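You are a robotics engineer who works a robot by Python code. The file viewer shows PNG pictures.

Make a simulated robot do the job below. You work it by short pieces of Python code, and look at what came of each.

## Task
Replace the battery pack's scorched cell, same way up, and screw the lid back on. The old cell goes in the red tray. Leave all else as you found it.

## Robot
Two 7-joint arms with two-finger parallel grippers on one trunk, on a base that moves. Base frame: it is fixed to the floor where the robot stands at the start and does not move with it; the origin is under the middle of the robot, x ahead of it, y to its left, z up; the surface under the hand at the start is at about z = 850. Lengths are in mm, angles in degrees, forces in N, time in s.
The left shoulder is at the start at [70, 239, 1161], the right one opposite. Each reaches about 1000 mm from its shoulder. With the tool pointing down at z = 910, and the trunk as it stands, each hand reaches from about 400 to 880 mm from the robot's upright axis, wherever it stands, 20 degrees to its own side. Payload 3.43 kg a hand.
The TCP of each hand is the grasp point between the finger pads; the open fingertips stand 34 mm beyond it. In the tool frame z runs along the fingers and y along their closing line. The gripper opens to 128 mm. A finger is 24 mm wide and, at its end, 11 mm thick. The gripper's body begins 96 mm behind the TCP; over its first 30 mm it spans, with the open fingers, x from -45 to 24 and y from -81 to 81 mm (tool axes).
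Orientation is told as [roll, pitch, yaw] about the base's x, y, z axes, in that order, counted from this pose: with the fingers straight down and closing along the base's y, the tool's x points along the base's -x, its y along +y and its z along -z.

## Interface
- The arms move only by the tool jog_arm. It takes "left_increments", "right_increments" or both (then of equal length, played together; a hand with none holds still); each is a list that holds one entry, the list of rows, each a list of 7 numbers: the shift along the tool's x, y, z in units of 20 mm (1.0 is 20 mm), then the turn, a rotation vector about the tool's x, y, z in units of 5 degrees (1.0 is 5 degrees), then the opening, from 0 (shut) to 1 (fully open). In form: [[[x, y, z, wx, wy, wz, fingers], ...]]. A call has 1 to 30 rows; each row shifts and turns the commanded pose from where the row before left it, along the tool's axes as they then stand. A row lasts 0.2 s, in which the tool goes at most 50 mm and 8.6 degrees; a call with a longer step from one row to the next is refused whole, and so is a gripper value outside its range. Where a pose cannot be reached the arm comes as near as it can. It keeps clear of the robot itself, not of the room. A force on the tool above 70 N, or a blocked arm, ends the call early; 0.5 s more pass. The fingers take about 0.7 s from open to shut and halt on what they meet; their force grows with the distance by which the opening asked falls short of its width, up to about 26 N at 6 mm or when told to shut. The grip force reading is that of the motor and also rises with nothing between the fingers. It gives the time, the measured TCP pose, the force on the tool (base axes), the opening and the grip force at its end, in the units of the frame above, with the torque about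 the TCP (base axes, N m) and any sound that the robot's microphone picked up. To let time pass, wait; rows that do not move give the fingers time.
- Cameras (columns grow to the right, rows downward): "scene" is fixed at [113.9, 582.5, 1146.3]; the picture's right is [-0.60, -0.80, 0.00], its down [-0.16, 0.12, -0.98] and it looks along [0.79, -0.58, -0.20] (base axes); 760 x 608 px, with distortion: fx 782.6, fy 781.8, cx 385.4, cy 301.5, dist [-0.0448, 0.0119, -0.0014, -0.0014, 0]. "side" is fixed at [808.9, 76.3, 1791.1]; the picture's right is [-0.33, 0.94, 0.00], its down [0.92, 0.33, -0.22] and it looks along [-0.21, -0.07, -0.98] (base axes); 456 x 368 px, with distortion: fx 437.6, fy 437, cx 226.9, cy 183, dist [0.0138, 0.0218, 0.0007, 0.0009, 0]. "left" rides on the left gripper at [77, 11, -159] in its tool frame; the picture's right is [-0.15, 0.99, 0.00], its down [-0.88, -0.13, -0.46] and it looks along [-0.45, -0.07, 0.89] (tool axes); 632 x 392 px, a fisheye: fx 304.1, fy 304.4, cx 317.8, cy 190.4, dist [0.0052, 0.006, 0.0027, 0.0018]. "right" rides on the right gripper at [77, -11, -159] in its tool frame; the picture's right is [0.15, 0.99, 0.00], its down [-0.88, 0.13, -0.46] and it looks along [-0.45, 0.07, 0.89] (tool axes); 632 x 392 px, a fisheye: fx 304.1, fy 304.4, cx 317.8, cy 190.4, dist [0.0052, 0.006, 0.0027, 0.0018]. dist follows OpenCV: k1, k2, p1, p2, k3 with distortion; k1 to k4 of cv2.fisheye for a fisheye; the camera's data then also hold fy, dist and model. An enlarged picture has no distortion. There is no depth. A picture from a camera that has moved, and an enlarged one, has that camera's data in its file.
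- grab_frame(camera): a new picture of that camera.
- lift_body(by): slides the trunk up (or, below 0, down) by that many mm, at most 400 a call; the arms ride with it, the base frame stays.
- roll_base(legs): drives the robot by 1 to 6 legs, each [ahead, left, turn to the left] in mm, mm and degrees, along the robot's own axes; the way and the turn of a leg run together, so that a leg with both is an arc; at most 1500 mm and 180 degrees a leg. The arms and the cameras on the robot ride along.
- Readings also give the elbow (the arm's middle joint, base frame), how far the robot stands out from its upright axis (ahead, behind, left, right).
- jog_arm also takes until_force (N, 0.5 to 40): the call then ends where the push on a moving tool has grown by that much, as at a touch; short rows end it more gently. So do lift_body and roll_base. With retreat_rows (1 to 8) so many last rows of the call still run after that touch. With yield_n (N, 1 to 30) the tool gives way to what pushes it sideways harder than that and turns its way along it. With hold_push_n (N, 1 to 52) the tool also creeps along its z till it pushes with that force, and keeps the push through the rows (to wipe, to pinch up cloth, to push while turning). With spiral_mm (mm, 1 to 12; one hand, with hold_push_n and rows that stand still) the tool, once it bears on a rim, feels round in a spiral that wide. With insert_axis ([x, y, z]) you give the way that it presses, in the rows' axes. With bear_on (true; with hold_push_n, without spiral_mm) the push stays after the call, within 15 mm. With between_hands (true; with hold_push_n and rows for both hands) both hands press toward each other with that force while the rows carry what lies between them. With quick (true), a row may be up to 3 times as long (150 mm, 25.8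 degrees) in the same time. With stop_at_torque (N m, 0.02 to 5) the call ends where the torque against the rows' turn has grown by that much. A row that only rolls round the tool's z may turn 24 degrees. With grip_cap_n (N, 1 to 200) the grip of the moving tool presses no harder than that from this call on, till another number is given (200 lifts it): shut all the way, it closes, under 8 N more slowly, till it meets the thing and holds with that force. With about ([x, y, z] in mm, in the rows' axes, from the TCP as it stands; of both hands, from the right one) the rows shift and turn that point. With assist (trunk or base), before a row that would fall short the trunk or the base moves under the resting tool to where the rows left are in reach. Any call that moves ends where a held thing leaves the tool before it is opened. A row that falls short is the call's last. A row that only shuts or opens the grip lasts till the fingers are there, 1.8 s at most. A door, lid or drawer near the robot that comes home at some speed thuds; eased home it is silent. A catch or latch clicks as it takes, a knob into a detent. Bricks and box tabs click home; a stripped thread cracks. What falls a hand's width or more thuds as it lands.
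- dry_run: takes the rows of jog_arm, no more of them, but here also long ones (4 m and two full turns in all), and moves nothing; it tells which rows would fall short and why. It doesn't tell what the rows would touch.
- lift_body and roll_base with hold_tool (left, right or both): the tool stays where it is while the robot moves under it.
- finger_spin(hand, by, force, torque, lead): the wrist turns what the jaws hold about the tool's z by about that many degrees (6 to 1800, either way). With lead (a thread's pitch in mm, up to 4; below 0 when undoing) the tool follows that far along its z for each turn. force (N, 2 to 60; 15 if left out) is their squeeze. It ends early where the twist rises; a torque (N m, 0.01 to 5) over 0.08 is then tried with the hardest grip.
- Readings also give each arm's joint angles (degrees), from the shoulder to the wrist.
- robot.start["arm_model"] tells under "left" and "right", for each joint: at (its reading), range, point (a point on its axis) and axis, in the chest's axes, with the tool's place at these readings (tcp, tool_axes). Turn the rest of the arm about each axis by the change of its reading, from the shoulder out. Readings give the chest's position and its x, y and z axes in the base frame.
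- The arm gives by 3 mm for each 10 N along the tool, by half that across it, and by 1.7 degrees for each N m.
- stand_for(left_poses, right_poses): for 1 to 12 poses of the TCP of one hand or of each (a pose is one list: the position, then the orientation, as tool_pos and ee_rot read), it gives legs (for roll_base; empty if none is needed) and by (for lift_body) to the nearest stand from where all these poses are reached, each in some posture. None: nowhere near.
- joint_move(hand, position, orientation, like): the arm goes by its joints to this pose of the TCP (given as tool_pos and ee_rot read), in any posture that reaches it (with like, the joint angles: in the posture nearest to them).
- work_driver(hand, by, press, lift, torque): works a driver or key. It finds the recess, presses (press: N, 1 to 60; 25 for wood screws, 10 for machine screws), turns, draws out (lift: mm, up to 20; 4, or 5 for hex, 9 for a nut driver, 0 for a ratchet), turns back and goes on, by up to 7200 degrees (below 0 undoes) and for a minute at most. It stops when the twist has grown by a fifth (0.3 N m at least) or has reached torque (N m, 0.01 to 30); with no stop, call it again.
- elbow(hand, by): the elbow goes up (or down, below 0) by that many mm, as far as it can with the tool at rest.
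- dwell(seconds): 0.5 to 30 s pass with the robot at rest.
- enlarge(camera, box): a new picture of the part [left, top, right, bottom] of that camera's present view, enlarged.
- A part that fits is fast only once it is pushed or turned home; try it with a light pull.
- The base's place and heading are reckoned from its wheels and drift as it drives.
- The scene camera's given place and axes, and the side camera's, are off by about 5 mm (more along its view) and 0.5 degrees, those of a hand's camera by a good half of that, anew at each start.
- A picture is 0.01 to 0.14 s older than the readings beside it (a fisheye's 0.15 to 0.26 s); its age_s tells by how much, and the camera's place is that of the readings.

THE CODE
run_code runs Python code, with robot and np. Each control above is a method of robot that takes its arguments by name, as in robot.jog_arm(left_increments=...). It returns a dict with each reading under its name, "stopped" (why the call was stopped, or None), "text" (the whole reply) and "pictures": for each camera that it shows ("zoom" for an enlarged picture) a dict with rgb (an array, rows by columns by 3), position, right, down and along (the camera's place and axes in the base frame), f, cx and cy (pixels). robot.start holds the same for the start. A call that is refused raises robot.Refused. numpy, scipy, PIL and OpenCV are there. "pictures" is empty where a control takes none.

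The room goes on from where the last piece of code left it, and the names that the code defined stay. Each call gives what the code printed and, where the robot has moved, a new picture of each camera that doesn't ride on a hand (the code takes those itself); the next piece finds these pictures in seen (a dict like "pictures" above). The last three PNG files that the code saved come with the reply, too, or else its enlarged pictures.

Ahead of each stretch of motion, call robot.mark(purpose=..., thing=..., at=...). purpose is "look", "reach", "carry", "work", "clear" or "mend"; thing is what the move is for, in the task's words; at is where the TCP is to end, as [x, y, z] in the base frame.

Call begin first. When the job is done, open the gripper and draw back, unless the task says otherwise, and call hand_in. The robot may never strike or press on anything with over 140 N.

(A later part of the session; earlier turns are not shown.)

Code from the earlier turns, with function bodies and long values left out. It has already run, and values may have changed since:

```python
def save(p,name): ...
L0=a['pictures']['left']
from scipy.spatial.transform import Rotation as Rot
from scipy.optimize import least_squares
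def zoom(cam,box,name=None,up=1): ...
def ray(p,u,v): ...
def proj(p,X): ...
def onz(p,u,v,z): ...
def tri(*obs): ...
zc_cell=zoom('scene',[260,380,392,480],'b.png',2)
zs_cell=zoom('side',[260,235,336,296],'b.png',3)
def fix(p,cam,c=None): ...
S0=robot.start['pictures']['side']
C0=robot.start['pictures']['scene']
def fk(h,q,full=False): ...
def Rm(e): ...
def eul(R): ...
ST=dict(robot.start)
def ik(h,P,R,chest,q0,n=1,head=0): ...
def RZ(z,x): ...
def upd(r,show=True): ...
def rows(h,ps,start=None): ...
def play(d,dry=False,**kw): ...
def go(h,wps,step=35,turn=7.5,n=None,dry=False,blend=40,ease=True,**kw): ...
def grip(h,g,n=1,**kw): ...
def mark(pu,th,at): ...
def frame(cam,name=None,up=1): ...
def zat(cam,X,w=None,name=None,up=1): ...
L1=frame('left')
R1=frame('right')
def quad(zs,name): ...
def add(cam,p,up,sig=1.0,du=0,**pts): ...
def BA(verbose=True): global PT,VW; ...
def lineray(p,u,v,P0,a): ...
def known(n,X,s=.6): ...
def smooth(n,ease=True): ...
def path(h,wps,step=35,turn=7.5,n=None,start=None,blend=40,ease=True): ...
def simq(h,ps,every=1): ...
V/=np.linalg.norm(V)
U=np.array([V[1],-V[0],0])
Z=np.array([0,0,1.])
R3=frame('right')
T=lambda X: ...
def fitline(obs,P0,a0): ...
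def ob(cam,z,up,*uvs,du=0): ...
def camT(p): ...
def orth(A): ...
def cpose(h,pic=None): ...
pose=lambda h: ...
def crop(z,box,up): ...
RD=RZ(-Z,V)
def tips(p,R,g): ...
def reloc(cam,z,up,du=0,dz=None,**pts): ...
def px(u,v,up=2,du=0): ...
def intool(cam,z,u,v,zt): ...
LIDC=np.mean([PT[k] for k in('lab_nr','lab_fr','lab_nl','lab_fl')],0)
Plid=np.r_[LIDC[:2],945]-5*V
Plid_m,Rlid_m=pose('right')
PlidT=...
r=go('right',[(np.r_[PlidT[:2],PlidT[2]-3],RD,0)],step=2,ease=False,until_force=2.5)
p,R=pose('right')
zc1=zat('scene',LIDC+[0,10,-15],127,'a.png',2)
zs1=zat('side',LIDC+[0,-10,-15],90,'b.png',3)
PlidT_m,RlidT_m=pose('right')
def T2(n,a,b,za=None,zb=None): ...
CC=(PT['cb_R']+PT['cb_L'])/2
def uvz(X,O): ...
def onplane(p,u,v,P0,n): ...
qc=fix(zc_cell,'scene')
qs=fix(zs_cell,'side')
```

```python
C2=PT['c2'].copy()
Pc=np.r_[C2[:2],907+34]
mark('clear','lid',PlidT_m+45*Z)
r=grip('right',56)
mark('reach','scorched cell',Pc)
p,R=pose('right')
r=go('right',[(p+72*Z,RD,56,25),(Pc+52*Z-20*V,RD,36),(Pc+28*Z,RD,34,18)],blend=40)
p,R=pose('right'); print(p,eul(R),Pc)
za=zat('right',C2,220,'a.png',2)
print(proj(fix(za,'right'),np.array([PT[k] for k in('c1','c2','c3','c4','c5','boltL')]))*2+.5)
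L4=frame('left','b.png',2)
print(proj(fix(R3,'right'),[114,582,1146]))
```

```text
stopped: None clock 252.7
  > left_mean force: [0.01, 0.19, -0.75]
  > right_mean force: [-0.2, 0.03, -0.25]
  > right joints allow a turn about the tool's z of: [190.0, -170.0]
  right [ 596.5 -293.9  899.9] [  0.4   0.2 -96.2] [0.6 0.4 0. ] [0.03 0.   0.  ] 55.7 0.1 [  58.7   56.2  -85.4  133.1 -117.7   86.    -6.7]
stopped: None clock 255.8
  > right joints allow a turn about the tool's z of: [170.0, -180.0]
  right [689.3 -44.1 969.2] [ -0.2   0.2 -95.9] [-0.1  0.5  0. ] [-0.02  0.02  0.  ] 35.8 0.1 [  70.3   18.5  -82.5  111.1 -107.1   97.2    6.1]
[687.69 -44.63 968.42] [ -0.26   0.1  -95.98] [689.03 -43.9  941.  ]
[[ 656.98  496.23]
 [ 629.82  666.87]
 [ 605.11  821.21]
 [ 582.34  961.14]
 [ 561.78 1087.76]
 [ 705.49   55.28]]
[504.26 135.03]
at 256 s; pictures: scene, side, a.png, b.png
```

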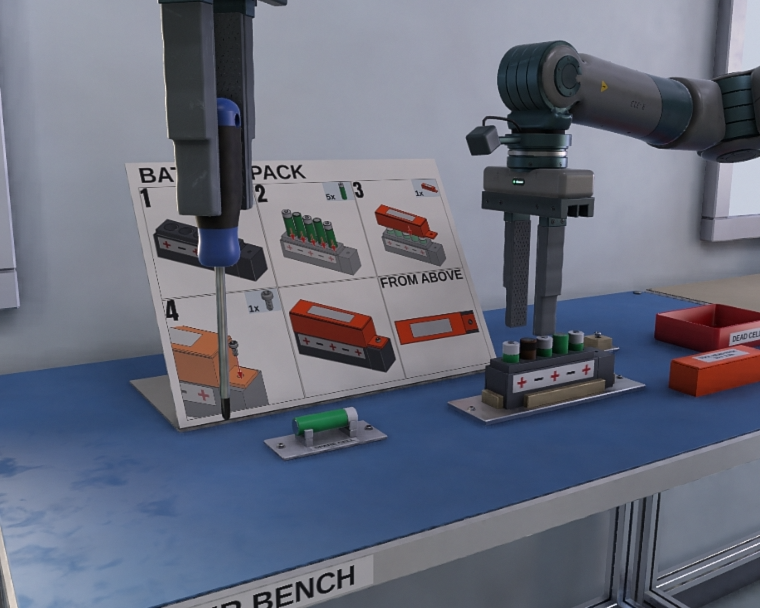

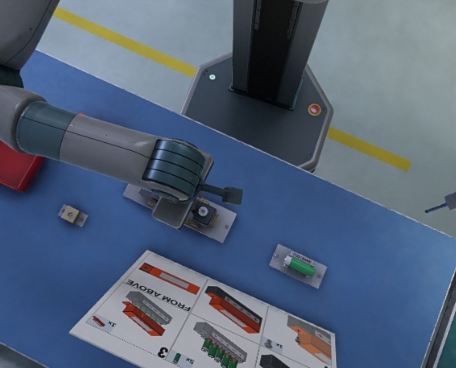

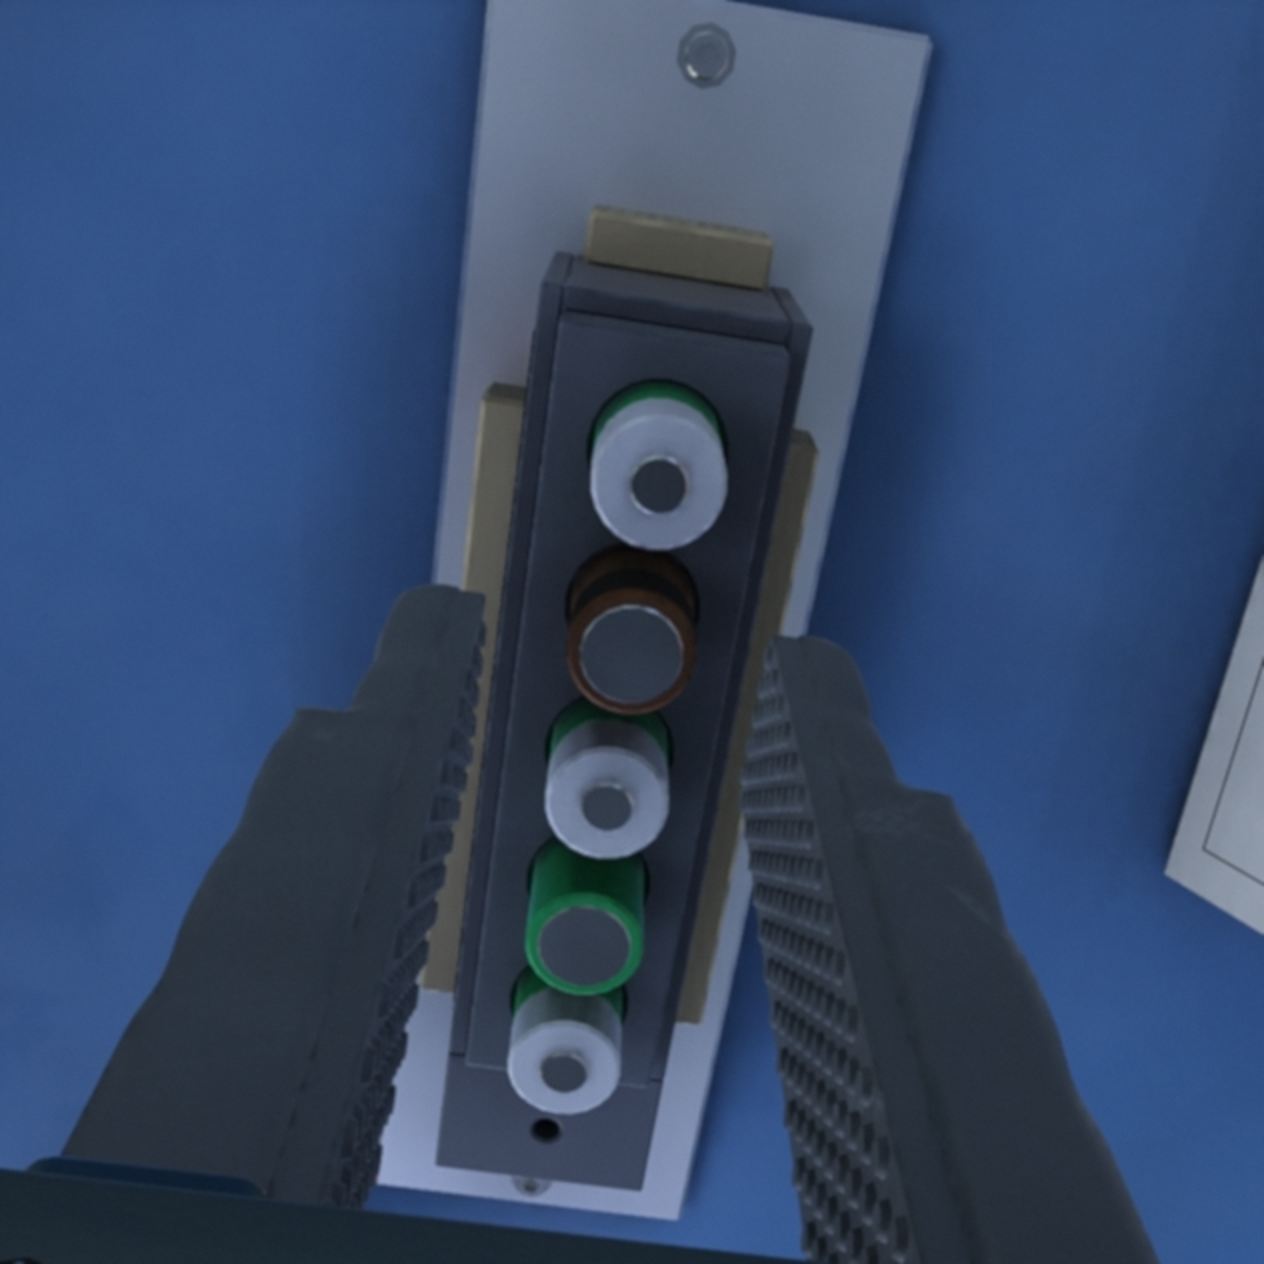

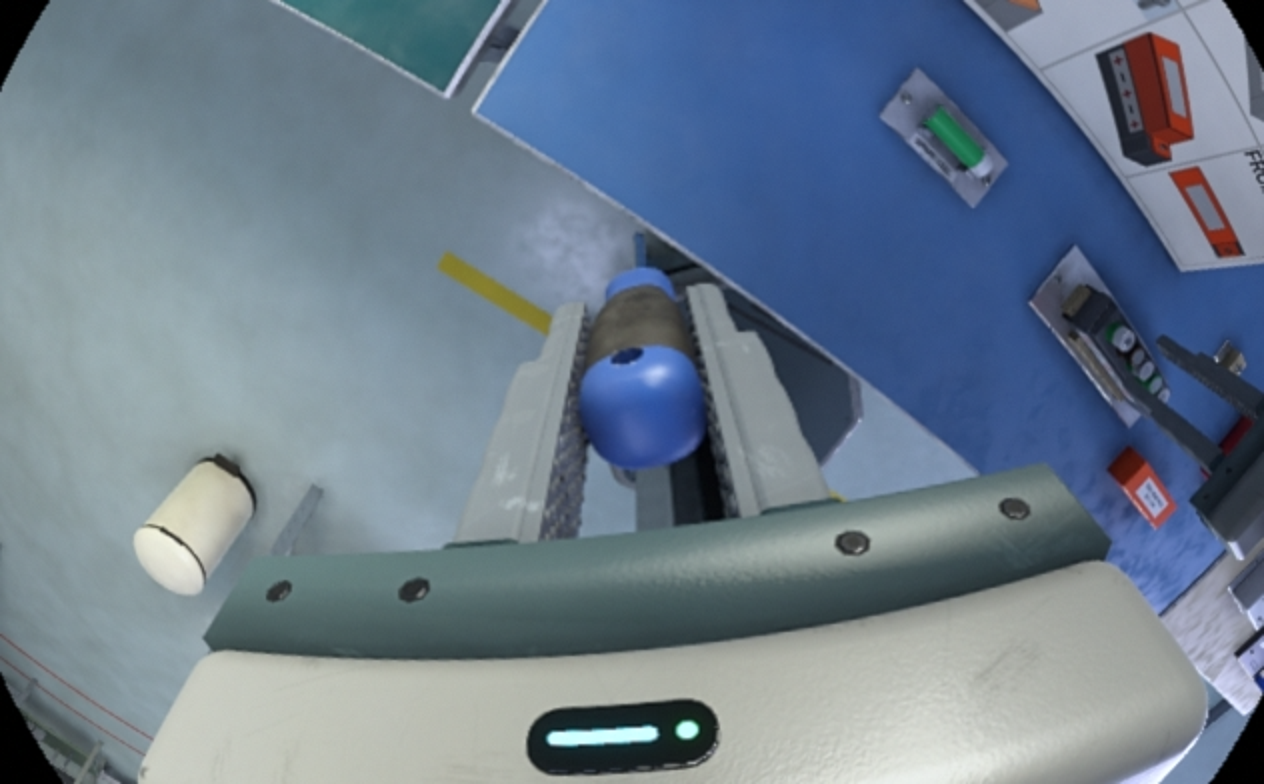

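```python
q,pt,R,off=reloc('right',za,2,c1=(659,485),c2=(632,654),c3=(606,806),c4=(583,945),c5=(563,1072),boltL=(706,55),thr=(546,1130),sp_nl=(562,314),sp_fl=(789,347))
z_cells=za
print(pt)
r=go('right',[(Pc-off,RD,32)],step=10)
p,R=pose('right'); print(p+off,eul(R))
r=grip('right',0,grip_cap_n=16)
Pc_m,Rc_m=pose('right')
TRAY=np.array([710.7,-472,850])
if 15<r['right_grip_width']<19.5:
    mark('carry','scorched cell',TRAY-23*V+67*Z)
    r=go('right',[(Pc_m+50*Z,Rc_m,0)],step=6,until_force=3)
zb=zoom('scene',[440,260,660,436],'b.png',1)
```

```text
offset [-0.16 -0.75  3.47] res [-0.39 -0.46 -0.33 -0.43  0.43  0.14  0.64  0.13  0.42 -0.41 -0.01 -2.53
  0.6  -0.12 -0.88  1.48 -0.18  2.  ]
[687.52 -45.38 971.89]
stopped: None clock 257.2
  > right joints allow a turn about the tool's z of: [170.0, -180.0]
  right [689.6 -43.1 937.1] [  0.1  -0.1 -95.8] [-0.7  0.5  0.8] [0.   0.   0.06] 32.9 0.0 [  68.2   18.2  -84.5  109.2 -110.4   95.2    5. ]
[689.67 -42.97 942.21] [  0.16  -0.15 -95.86]
stopped: None clock 258.4
  > left_mean force: [-0.05, -0.23, -0.66]
  > right_mean force: [0.29, -0.04, 0.77]
  > right joints allow a turn about the tool's z of: [170.0, -180.0]
  right [689.4 -43.3 937.3] [  0.3   0.2 -95.9] [ 2.  -0.1  2.3] [-0.05 -0.05 -0.01] 17.1 14.2 [  68.1   18.3  -84.5  109.5 -110.6   95.1    5.2]
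stopped: None clock 261.1
  > right joints allow a turn about the tool's z of: [170.0, -180.0]
  right [690.5 -43.3 988.4] [  0.2   0.1 -95.9] [ 0.6  0.1 -0.2] [-0.01  0.02  0.  ] 17.1 14.5 [  71.9   18.   -81.6  111.5 -105.6   98.5    7. ]
at 261 s; pictures: scene, side, b.png
```

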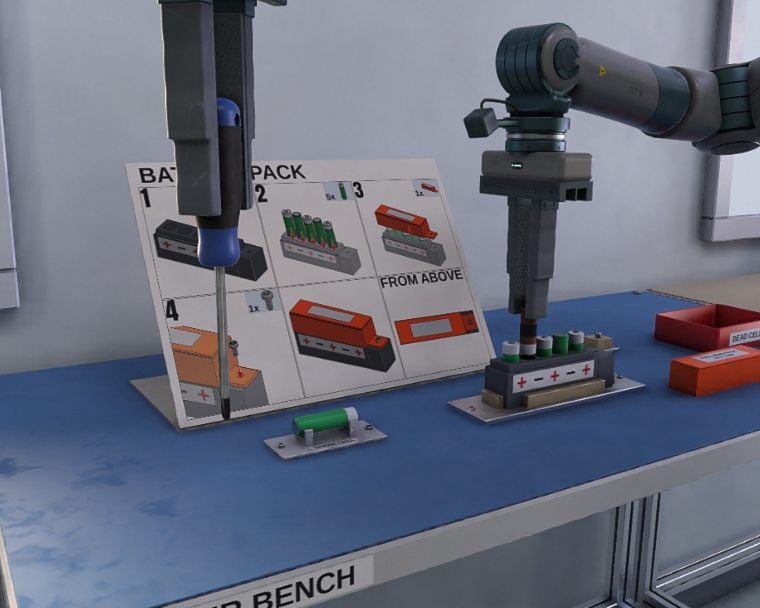

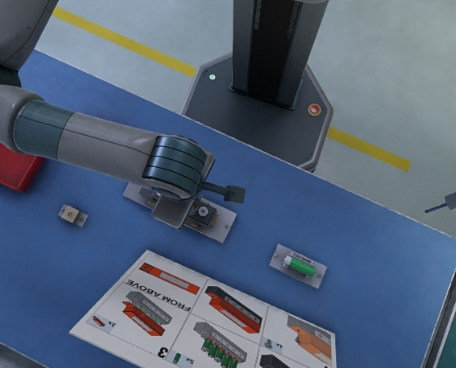

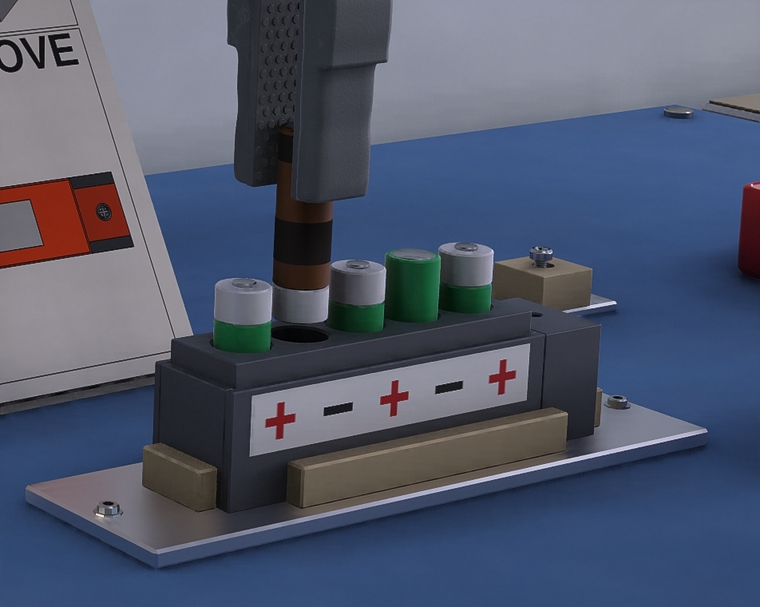

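```python
print(tri(*(ob('side',S0,3,(134,440))+ob('scene',C0,1,(719,327))+ob('right',R1,1,(905-632,76)))))
print(tri(*(ob('side',S0,3,(72,574))+ob('scene',C0,1,(657,313))+ob('right',R1,1,(887-632,158)))))
th=np.radians(52); Rt=RZ(V*np.sin(th)-Z*np.cos(th),V+Z)
low=TRAY+35*V; low[2]=853+9.1*np.sin(th)+7
Pt=low-79*Rt[:,2]
p,R=pose('right')
w=[(p+45*Z,RD,0,18),(Pt+75*Z+15*V,Rt,0),(Pt,Rt,0,20)]
ps=path('right',w,blend=35)
for a,Q,g in ps[::2]+ps[-1:]: print((a+Q@[0,0,79]).round(0),uvz(a+Q@[-45,0,-96],TRAY).round(0),uvz(a+Q@[-12,0,-30],TRAY).round(0))
r=play({'right':ps},dry=True)
```

```text
(array([ 665.25, -394.61,  891.99]), array([2.95, 2.83, 0.81]))
(array([ 770.12, -402.27,  889.81]), array([7.58, 3.95, 4.66]))
[689. -42. 915.] [ -68.  380. 1090.] [ -68.  413. 1024.]
[689. -45. 944.] [ -67.  376. 1118.] [ -67.  410. 1053.]
[692. -86. 948.] [ -60.  318. 1118.] [ -60.  358. 1056.]
[ 696. -142.  944.] [ -49.  240. 1103.] [ -49.  288. 1047.]
[ 701. -199.  941.] [ -39.  164. 1087.] [ -39.  219. 1038.]
[ 705. -256.  940.] [ -29.   89. 1070.] [ -29.  150. 1029.]
[ 709. -313.  940.] [ -19.   16. 1051.] [ -19.   82. 1019.]
[ 713. -372.  941.] [  -9.  -56. 1032.] [  -9.   14. 1009.]
[ 716. -420.  934.] [  -1. -112. 1008.] [ -1. -40. 993.]
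[ 715. -431.  899.] [  -0. -124.  972.] [ -0. -52. 957.]
[ 715. -436.  873.] [  -0. -130.  945.] [  0. -57. 930.]
[ 714. -437.  867.] [  -0. -131.  939.] [  0. -58. 925.]
22 rows; every row is in reach
at 261 s; pictures: scene, side
```

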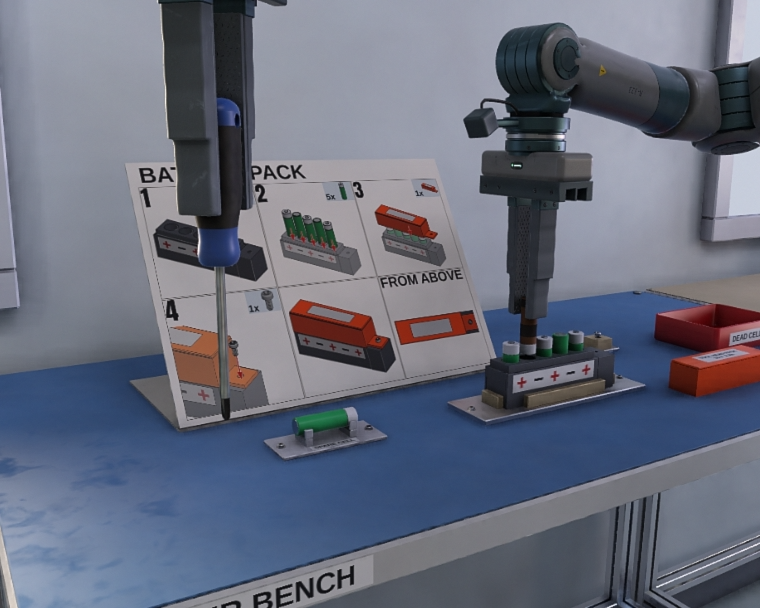

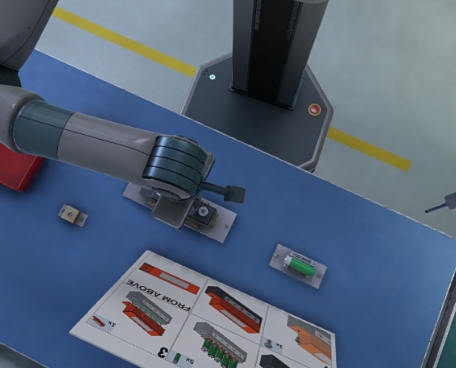

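```python
r=play({'right':ps})
p,R=pose('right')
if r['stopped'] is None:
    r=go('right',[(p-9*Z,None,0)],step=2.3,ease=False,until_force=2)
print(pose('right')[0],Pt)
R5=frame('right','a.png',2)
```

```text
stopped: None clock 266.8
  > right joints allow a turn about the tool's z of: [280.0, -70.0]
  right [ 708.1 -498.7  916.1] [ -0.1  52.1 -96.1] [ 0.1 -0.3  0.5] [ 0.   -0.02  0.01] 17.1 14.2 [  38.3   71.7  -59.6   78.2  -44.6   68.8 -101.7]
stopped: stopped in row 4 (right hand): the force on the tool changed by as much as was asked; the commanded pose now lies on the row's line, as far along as the tool got clock 268.3
  > right joints allow a turn about the tool's z of: [290.0, -70.0]
  > stopped in row 4 (right hand): the force on the tool changed by as much as was asked; the commanded pose now lies on the row's line, as far along as the tool got
  right [ 708.  -498.8  910.3] [ -0.2  52.1 -96.1] [0.  0.2 0.5] [ 0.04 -0.01  0.  ] 17.1 15.0 [  37.8   71.2  -59.5   77.4  -44.5   68.8 -102.5]
[ 707.42 -497.9   909.25] [ 707.78 -499.1   915.81]
at 268 s; pictures: scene, side, a.png
```

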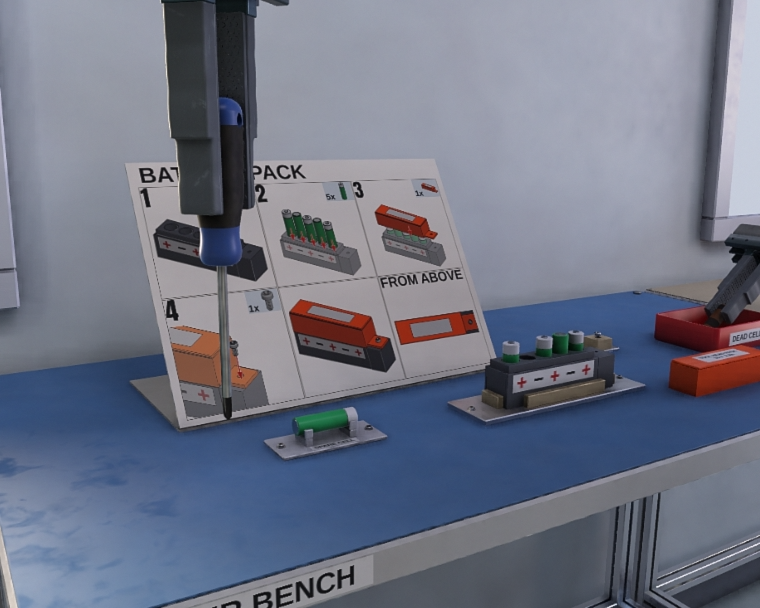

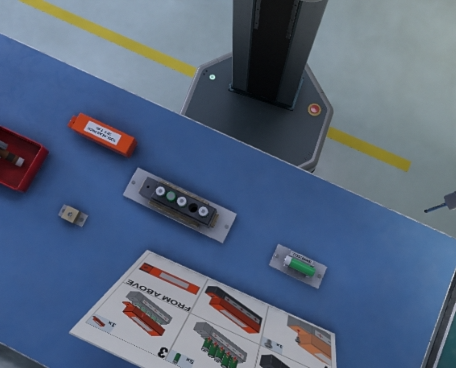

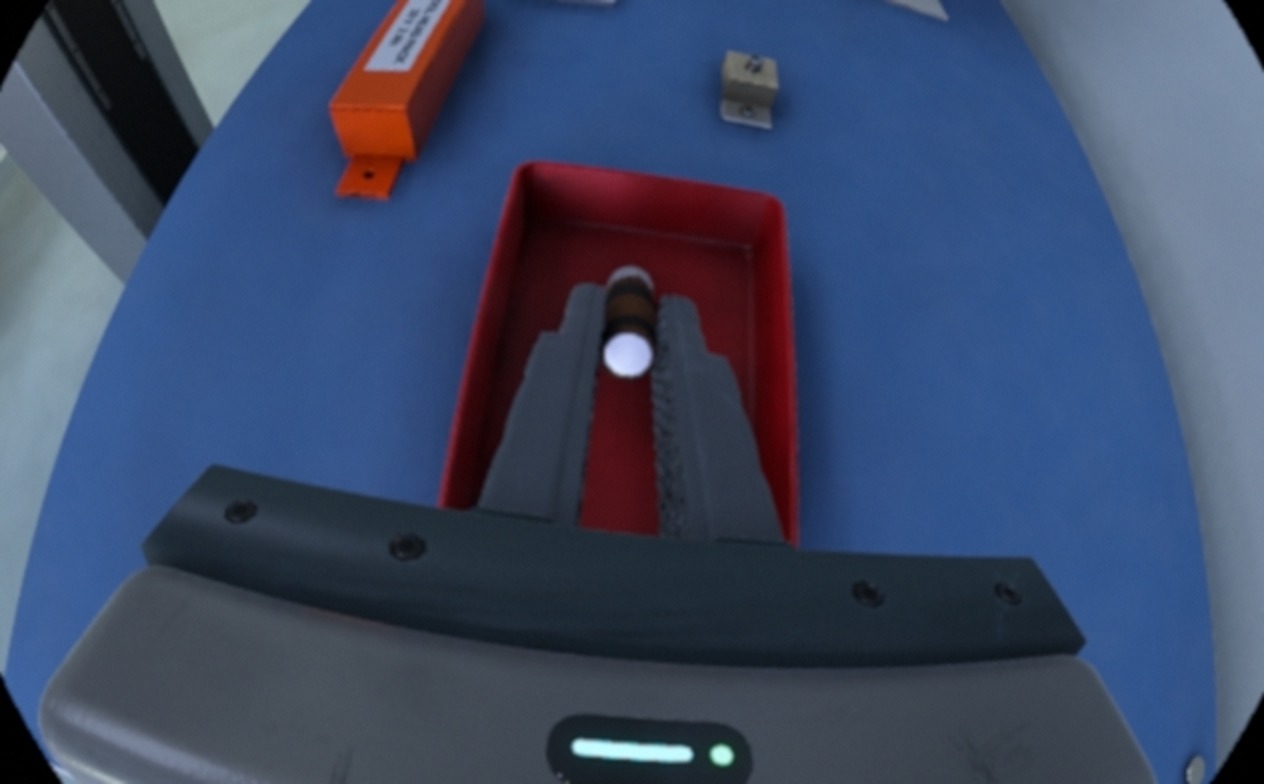

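```python
mark('clear','scorched cell',Pt+80*Z)
r=grip('right',34)
R5=frame('right','a.png',1)
CS=CC+.3*U+.2*V; CS[2]=870.3
def sparepose(thd,sedge=17,wA=-8):
    t=np.radians(thd); sA=sedge+wA*np.tan(t); s0=sA-12*np.cos(t); w0=wA+12*np.sin(t)
    R=RZ(-V*np.sin(t)-Z*np.cos(t),V); return CS+s0*V+w0*Z-34*R[:,2],R
def scan(h,P,R,ch,head=0):
    out=[]
    for q0 in([50,20,-60,90,-110,100,0],[70,20,-85,90,-110,100,0],[90,15,-110,90,-100,90,0],[105,10,-130,90,-90,80,0]):
        out.append(ik(h,P,R,ch,np.array(q0,float),head=head))
    return out
ch=np.array(ST['chest position'])
for thd in(30,38):
    P,R=sparepose(thd)
    for dy in(200,280,360):
        print(thd,dy)
        for s in scan('right',P,R,ch+[10,dy,0])[1:3]: print('   ',*s)
    print(robot.stand_for(right_poses=[[*map(float,P),*map(float,eul(R))]])['text'])
print('bin',onz(fix(L4,'left'),*px(225,470),0),onz(fix(L4,'left'),*px(318,490),0),'bench end',onz(fix(L4,'left'),*px(475,110),850))
for a,b in(((568,142),(541,30)),((613,143),(583,39)),((629,166),(603,65))):
    print(tri(*(ob('left',L0,1,a)+ob('left',L1,1,b))))
```

```text
stopped: None clock 268.9
  > left_mean force: [0.13, 0.28, -1.15]
  > right_mean force: [0.0, 0.56, 0.4]
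  > right joints allow a turn about the tool's z of: [290.0, -70.0]
  right [ 708.1 -498.7  910.2] [ -0.3  52.1 -96.2] [-0.2  1.   0.7] [ 0.   -0.03  0.05] 34.1 0.0 [  37.9   71.2  -59.5   77.4  -44.5   68.8 -102.4]
30 200
    [  69.   -8.  -95.   72. -110.  112.   -3.] 0.0 [ 660.   13. 1159.]
    [  80.  -10. -111.   72.  -93.   99.    0.] 0.0 [ 676.   29. 1227.]
30 280
    [  69.    3.  -95.   84. -110.  112.   -1.] 0.0 [ 670.   11. 1159.]
    [  82.    0. -113.   84.  -95.   97.    3.] 0.0 [ 691.   31. 1239.]
30 360
    [  70.   14.  -95.   94. -111.  111.   -2.] 0.0 [ 666.   12. 1163.]
    [  84.   10. -115.   94.  -97.   95.    3.] 0.0 [ 691.   37. 1251.]
legs: [[150.0, 150.0, 0.0]]
by: 0.0
38 200
    [  70.  -13. -100.   63. -108.  115.   -5.] 0.0 [ 652.   52. 1166.]
    [  78.  -16. -113.   63.  -93.  105.   -3.] 0.0 [ 662.   67. 1215.]
38 280
    [  71.   -2. -100.   77. -108.  115.   -1.] 0.0 [ 671.   48. 1167.]
    [  81.   -5. -115.   77.  -93.  103.    1.] 0.0 [ 685.   68. 1229.]
38 360
    [  71.    9. -100.   88. -109.  115.   -1.] 0.0 [ 672.   48. 1168.]
    [  83.    5. -117.   88.  -95.  100.    2.] 0.0 [ 693.   73. 1243.]
legs: [[150.0, 150.0, 0.0]]
by: -100.0
bin [-840.38 1069.06    0.  ] [-723.62  746.77    0.  ] bench end [564.95 516.74 850.  ]
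(array([678.99, 641.04, 856.61]), array([3.8, 3.8]))
(array([688.61, 771.37, 862.59]), array([1.28, 1.28]))
(array([743.66, 845.23, 867.74]), array([0.48, 0.48]))
at 269 s; pictures: scene, side, a.png
```

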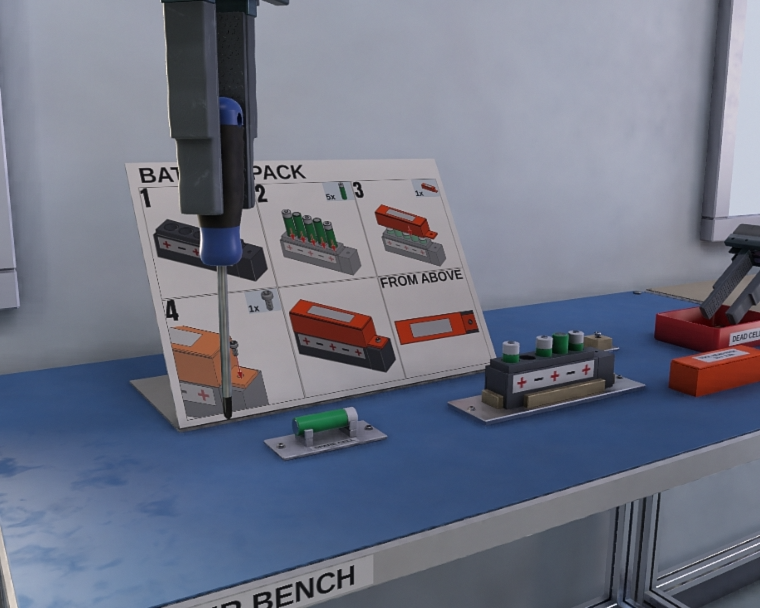

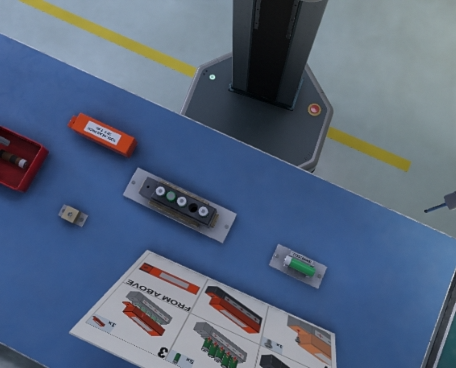

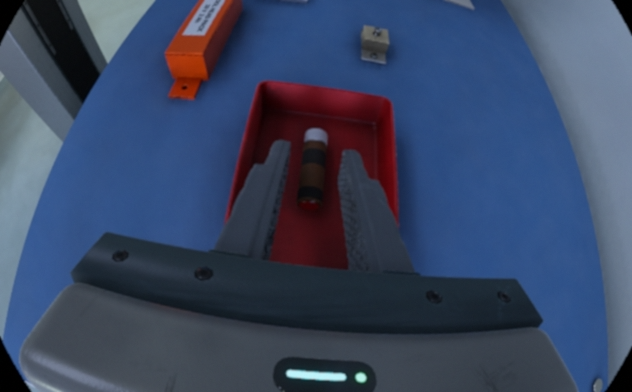

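```python
Psp,Rsp=sparepose(38,17.5,-8)
mark('reach','spare cell',Psp)
p,R=pose('right')
t=np.radians(25); Rq=RZ(V*np.sin(t)-Z*np.cos(t),V)
r=go('right',[(p+70*Z,None,34,25),([700,-350,1020],Rq,34)])
B1=np.array(ST['robot x, y, heading']); CH1=np.array(ST['chest position'])
if r['stopped'] is None:
    r=upd(robot.roll_base(legs=[[12,260,0]]))
print(ST['robot x, y, heading'])
w=[(Psp+75*Z,Rsp,36),(Psp+35*Z,Rsp,36,18)]
r=go('right',w+[(Psp,Rsp,36)],dry=True)
```

```text
stopped: None clock 271.5
  > right joints allow a turn about the tool's z of: [210.0, -130.0]
  right [ 700.9 -350.3 1020.8] [  0.1  24.8 -96.5] [-0.3 -0.1  0.1] [ 0.   -0.05  0.01] 34.1 0.1 [ 57.8  68.4 -61.9 116.6 -85.4  73.7 -40.3]
stopped: None clock 273.9
  left [ 570.1  637.9 1133.1] [   0.2   -0.3 -142.5] [-0.3 -0.2 -0.6] [-0.01  0.01  0.  ] 32.6 26.1 [ 87.5  84.9 -75.2 137.2 -80.9  98.4  90.3]
  right [ 712.2  -92.  1021.7] [  0.4  24.7 -96.2] [-0.3 -0.1  0.1] [-0.04 -0.02 -0.01] 34.1 0.1 [ 57.6  68.6 -61.8 116.9 -85.7  73.3 -40.3]
[200.6, 217.4, -0.0]
15 rows; every row is in reach
at 274 s; pictures: scene, side
```

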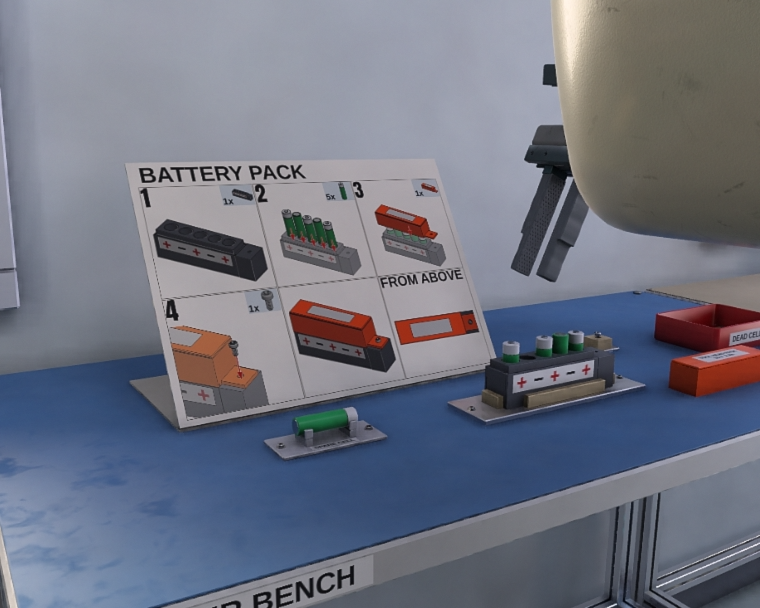

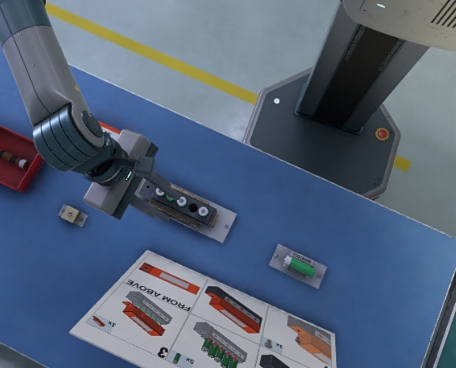

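```python
r=go('right',w)
p,R=pose('right'); print(p,eul(R),w[-1][0])
za=zat('right',CS,200,'a.png',2)
zb=zat('scene',CS+15*Z,140,'b.png',2)
print(proj(fix(za,'right'),np.array([PT[k] for k in('cb_R','cb_L','sl_nr','sl_nl','cp_nr','cp_fr')]))*2+.5)
def tips(p,R,g): return np.array([p+R@[sx*11.8,sy*(g/2+.8),34] for sx in(1,-1) for sy in(1,-1)])
print(proj(fix(zb,'scene'),tips(p,R,ST['right_grip_width']))*2+.5)
```

```text
stopped: None clock 277.5
  > right joints allow a turn about the tool's z of: [170.0, -170.0]
  right [727.5 223.5 932.6] [  0.  -38.  -96.2] [-0.4 -1.1  0. ] [-0.02  0.03  0.  ] 36.7 0.1 [  87.9   -8.3 -119.1   78.9  -84.4   99.1    2.8]
[727.09 223.61 932.66] [ -0.11 -37.98 -96.17] [727.87 222.95 931.48]
[[596.74 805.33]
 [687.88 323.34]
 [461.05 682.8 ]
 [472.53 430.5 ]
 [448.37 790.38]
 [736.89 832.61]]
[[561.94 434.1 ]
 [744.82 554.66]
 [743.38 252.64]
 [932.6  364.33]]
at 278 s; pictures: scene, side, a.png, b.png
```

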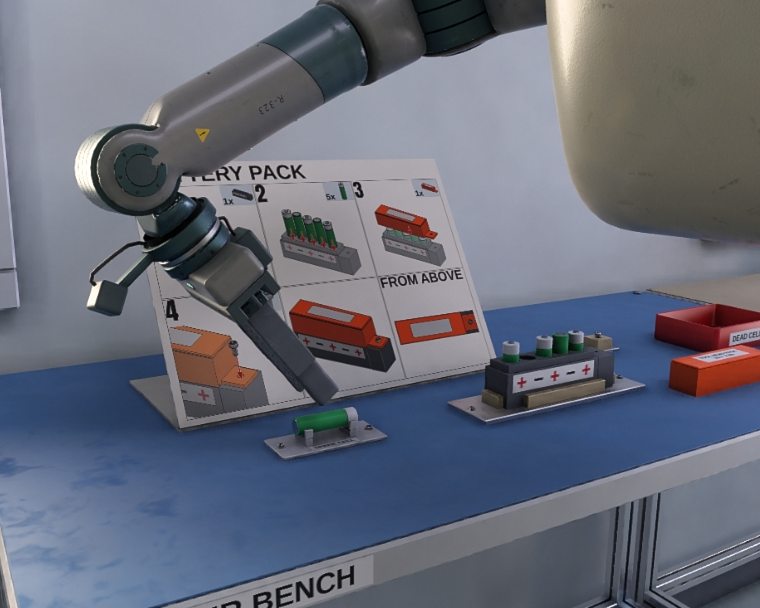

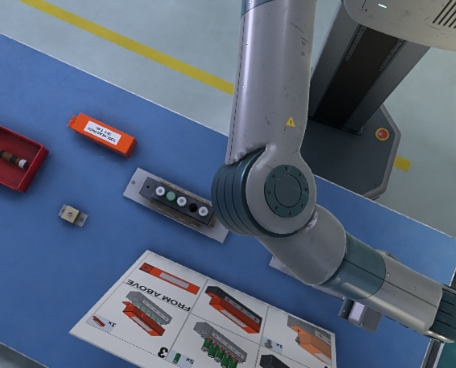

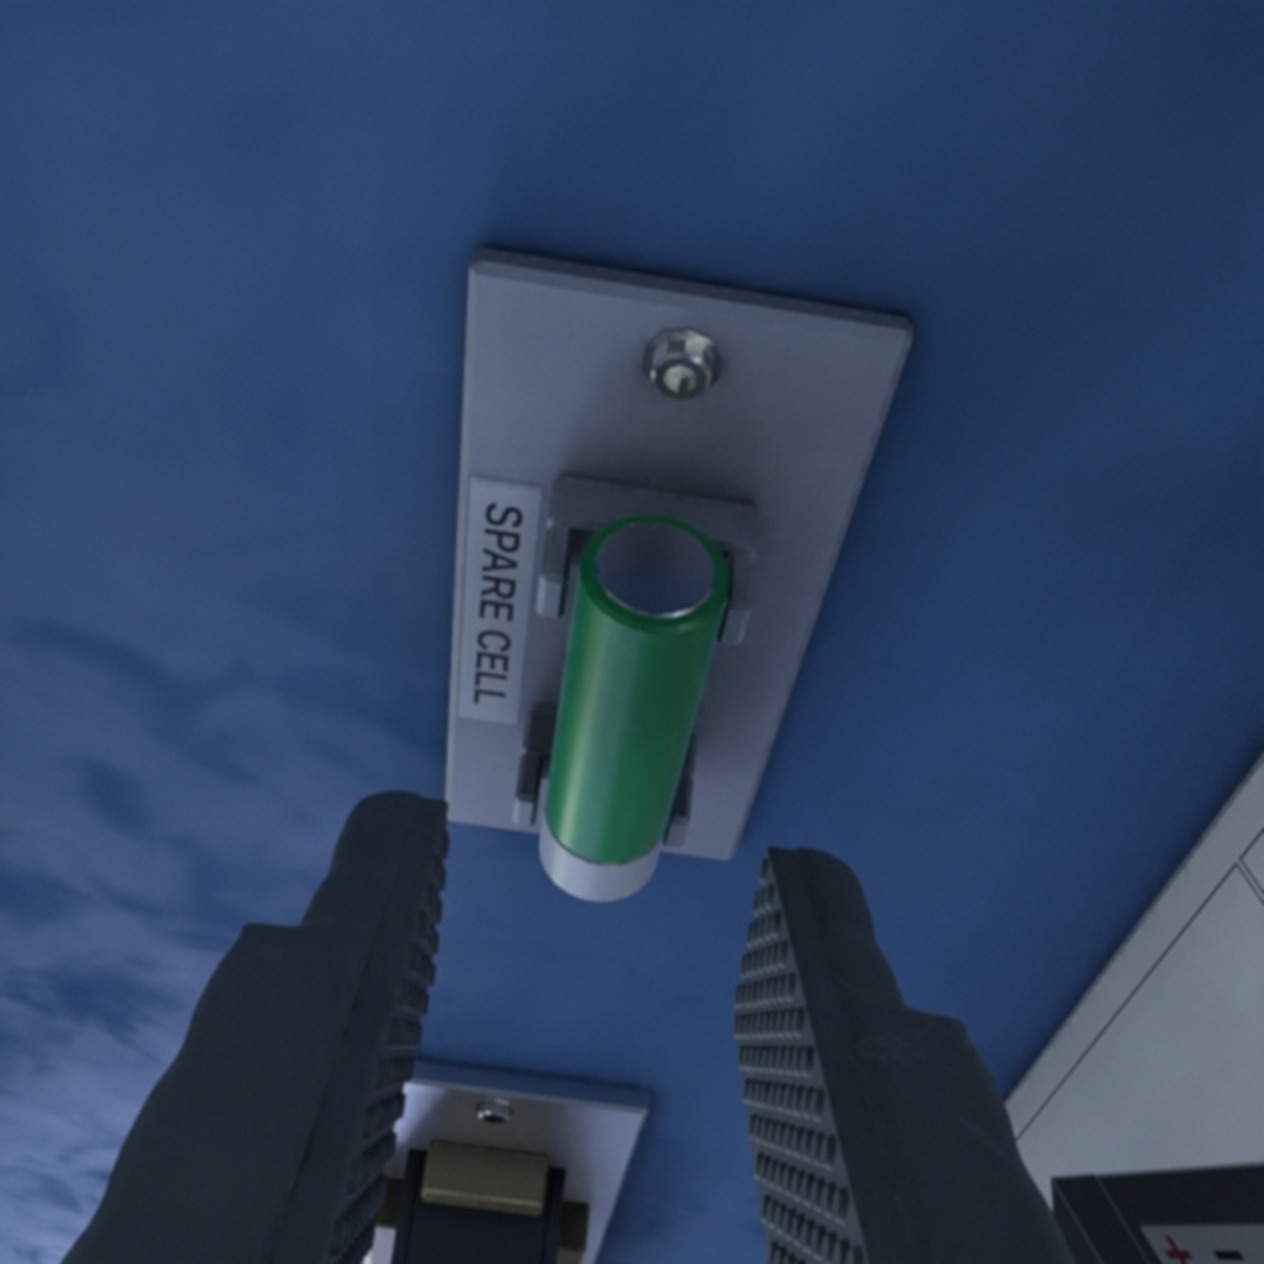

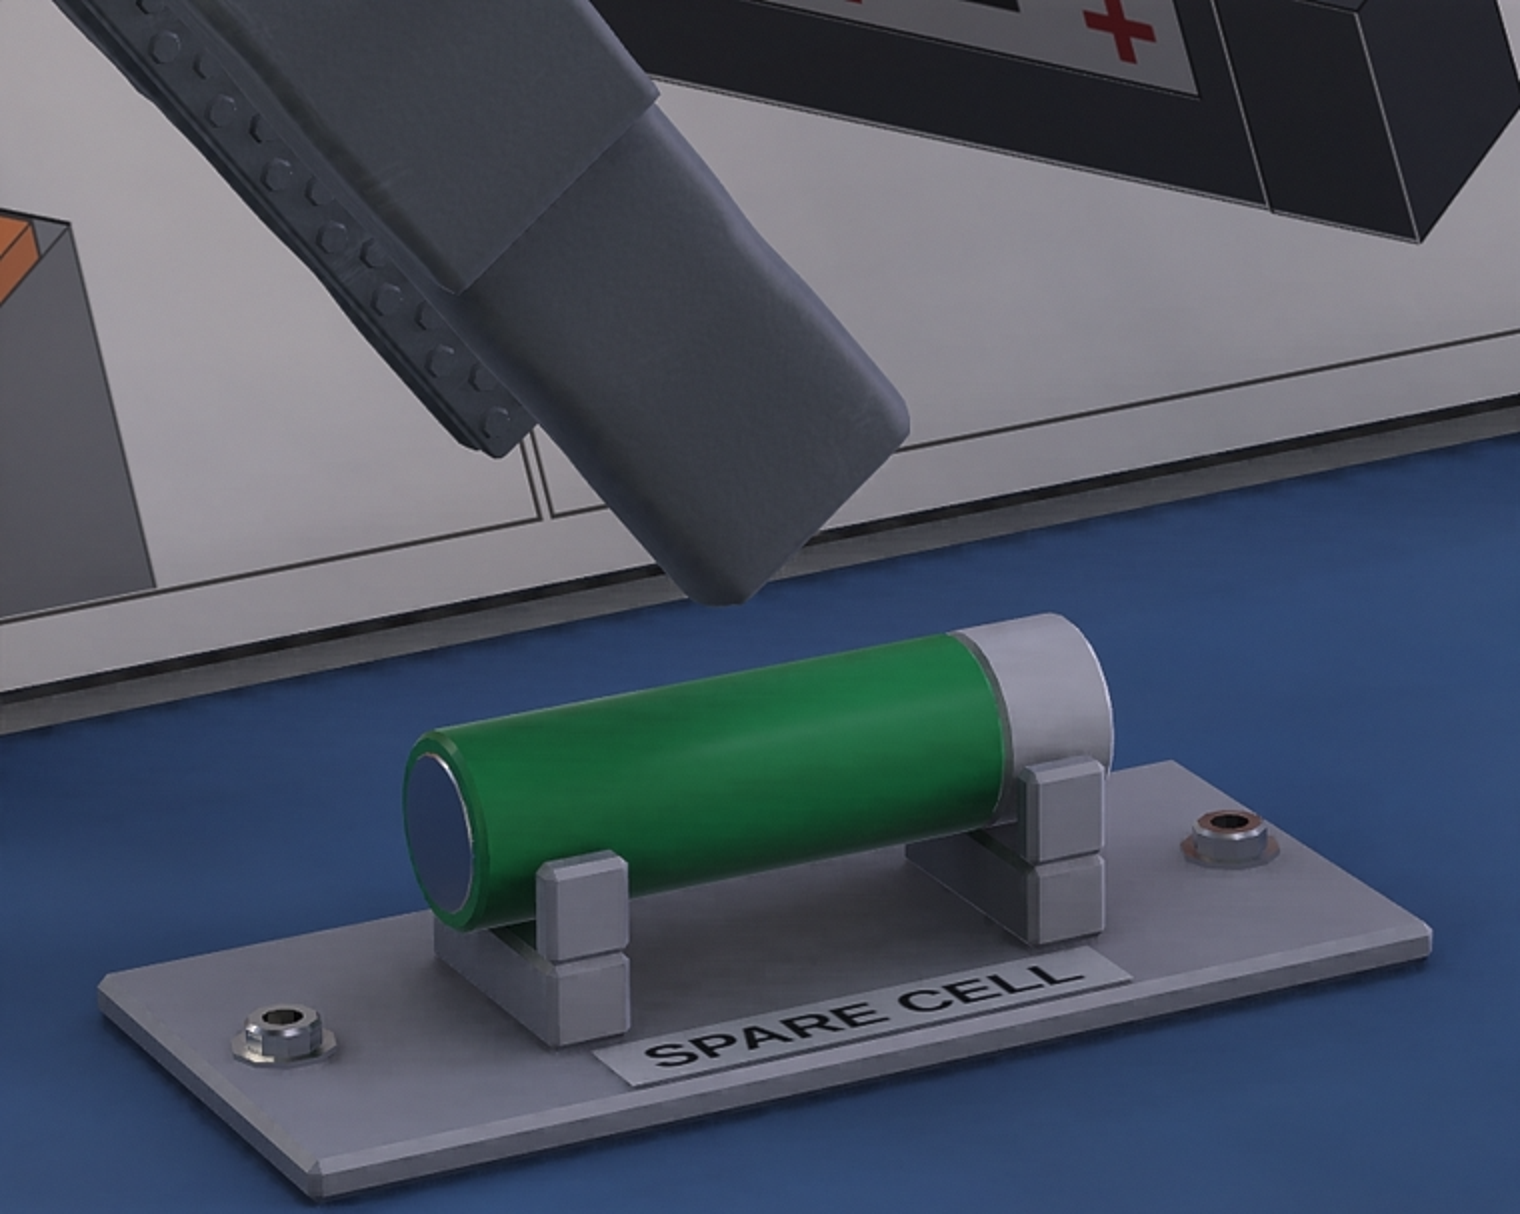

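```python
def reloc2(cam,z,up,pts,ext=(),yaw=False,du=0):
    # ext: (fixed pic, u, v, point in tool frame)
    q=fix(z,cam); p,R=cpose(cam,z); X=np.array([PT[n] for n in pts]); uv=np.array([px(u,v,up,du) for u,v in pts.values()])
    def f(x):
        Y=Rot.from_euler('z',x[3],degrees=True).as_matrix()
        out=[(np.atleast_2d(proj(q,(X-p-x[:3])@Y+p))-uv).ravel()]
        for e,u,v,T in ext: out.append(2*(proj(e,p+x[:3]+Y@R@np.array(T))-[u,v]))
        return np.r_[np.concatenate(out),x[:3]/10,x[3]/(.5 if yaw else .001)]
    s=least_squares(f,np.zeros(4)); print('offset',s.x,'res',s.fun[:-4])
    return s.x[:3],s.x[3]
g=ST['right_grip_width']/2+.8
off,yw=reloc2('right',za,2,dict(cb_L=(680,379),sl_nr=(458,716),sl_nl=(471,478),sl_fl=(542,488),cp_nl=(472,272),cp_fl=(910,334),cp_fr=(731,860),cp_nr=(449,820),boltL=(494,1116)),[(fix(zb,'scene'),*px(499,460),[11.8,g,34])],yaw=True)
Ry=Rot.from_euler('z',-yw,degrees=True).as_matrix()
r=go('right',[(Psp-off+14*Z,Ry@Rsp,36),(Psp-off,Ry@Rsp,36)],step=9)
p,R=pose('right'); print(p+off,eul(R),Psp)
za=zat('right',CS,200,'a.png',2)
zb=zat('scene',CS+15*Z,140,'b.png',2)
print(proj(fix(zb,'scene'),tips(p+off,R,ST['right_grip_width']))*2+.5)
```

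```text
offset [ 0.44  6.49 -1.38 -0.01] res [ 0.16 -0.1   1.1   0.26  0.09 -0.07 -0.    0.46 -0.54 -2.92  0.17  0.89
  0.02 -0.08 -0.57 -0.63  0.68  1.43 -0.64  0.4 ]
stopped: None clock 279.5
  > right joints allow a turn about the tool's z of: [170.0, -170.0]
  right [728.4 216.7 897.5] [  0.  -38.  -96.2] [-0.2  0.   0.1] [-0.02  0.   -0.01] 36.7 0.1 [  84.8   -8.3 -121.1   77.   -86.8   97.1    2.3]
[728.63 222.85 894.89] [ -0.09 -37.95 -96.18] [727.87 222.95 896.48]
[[566.22 817.06]
 [746.92 952.71]
 [745.57 634.89]
 [932.46 761.63]]
at 280 s; pictures: scene, side, a.png, b.png
```

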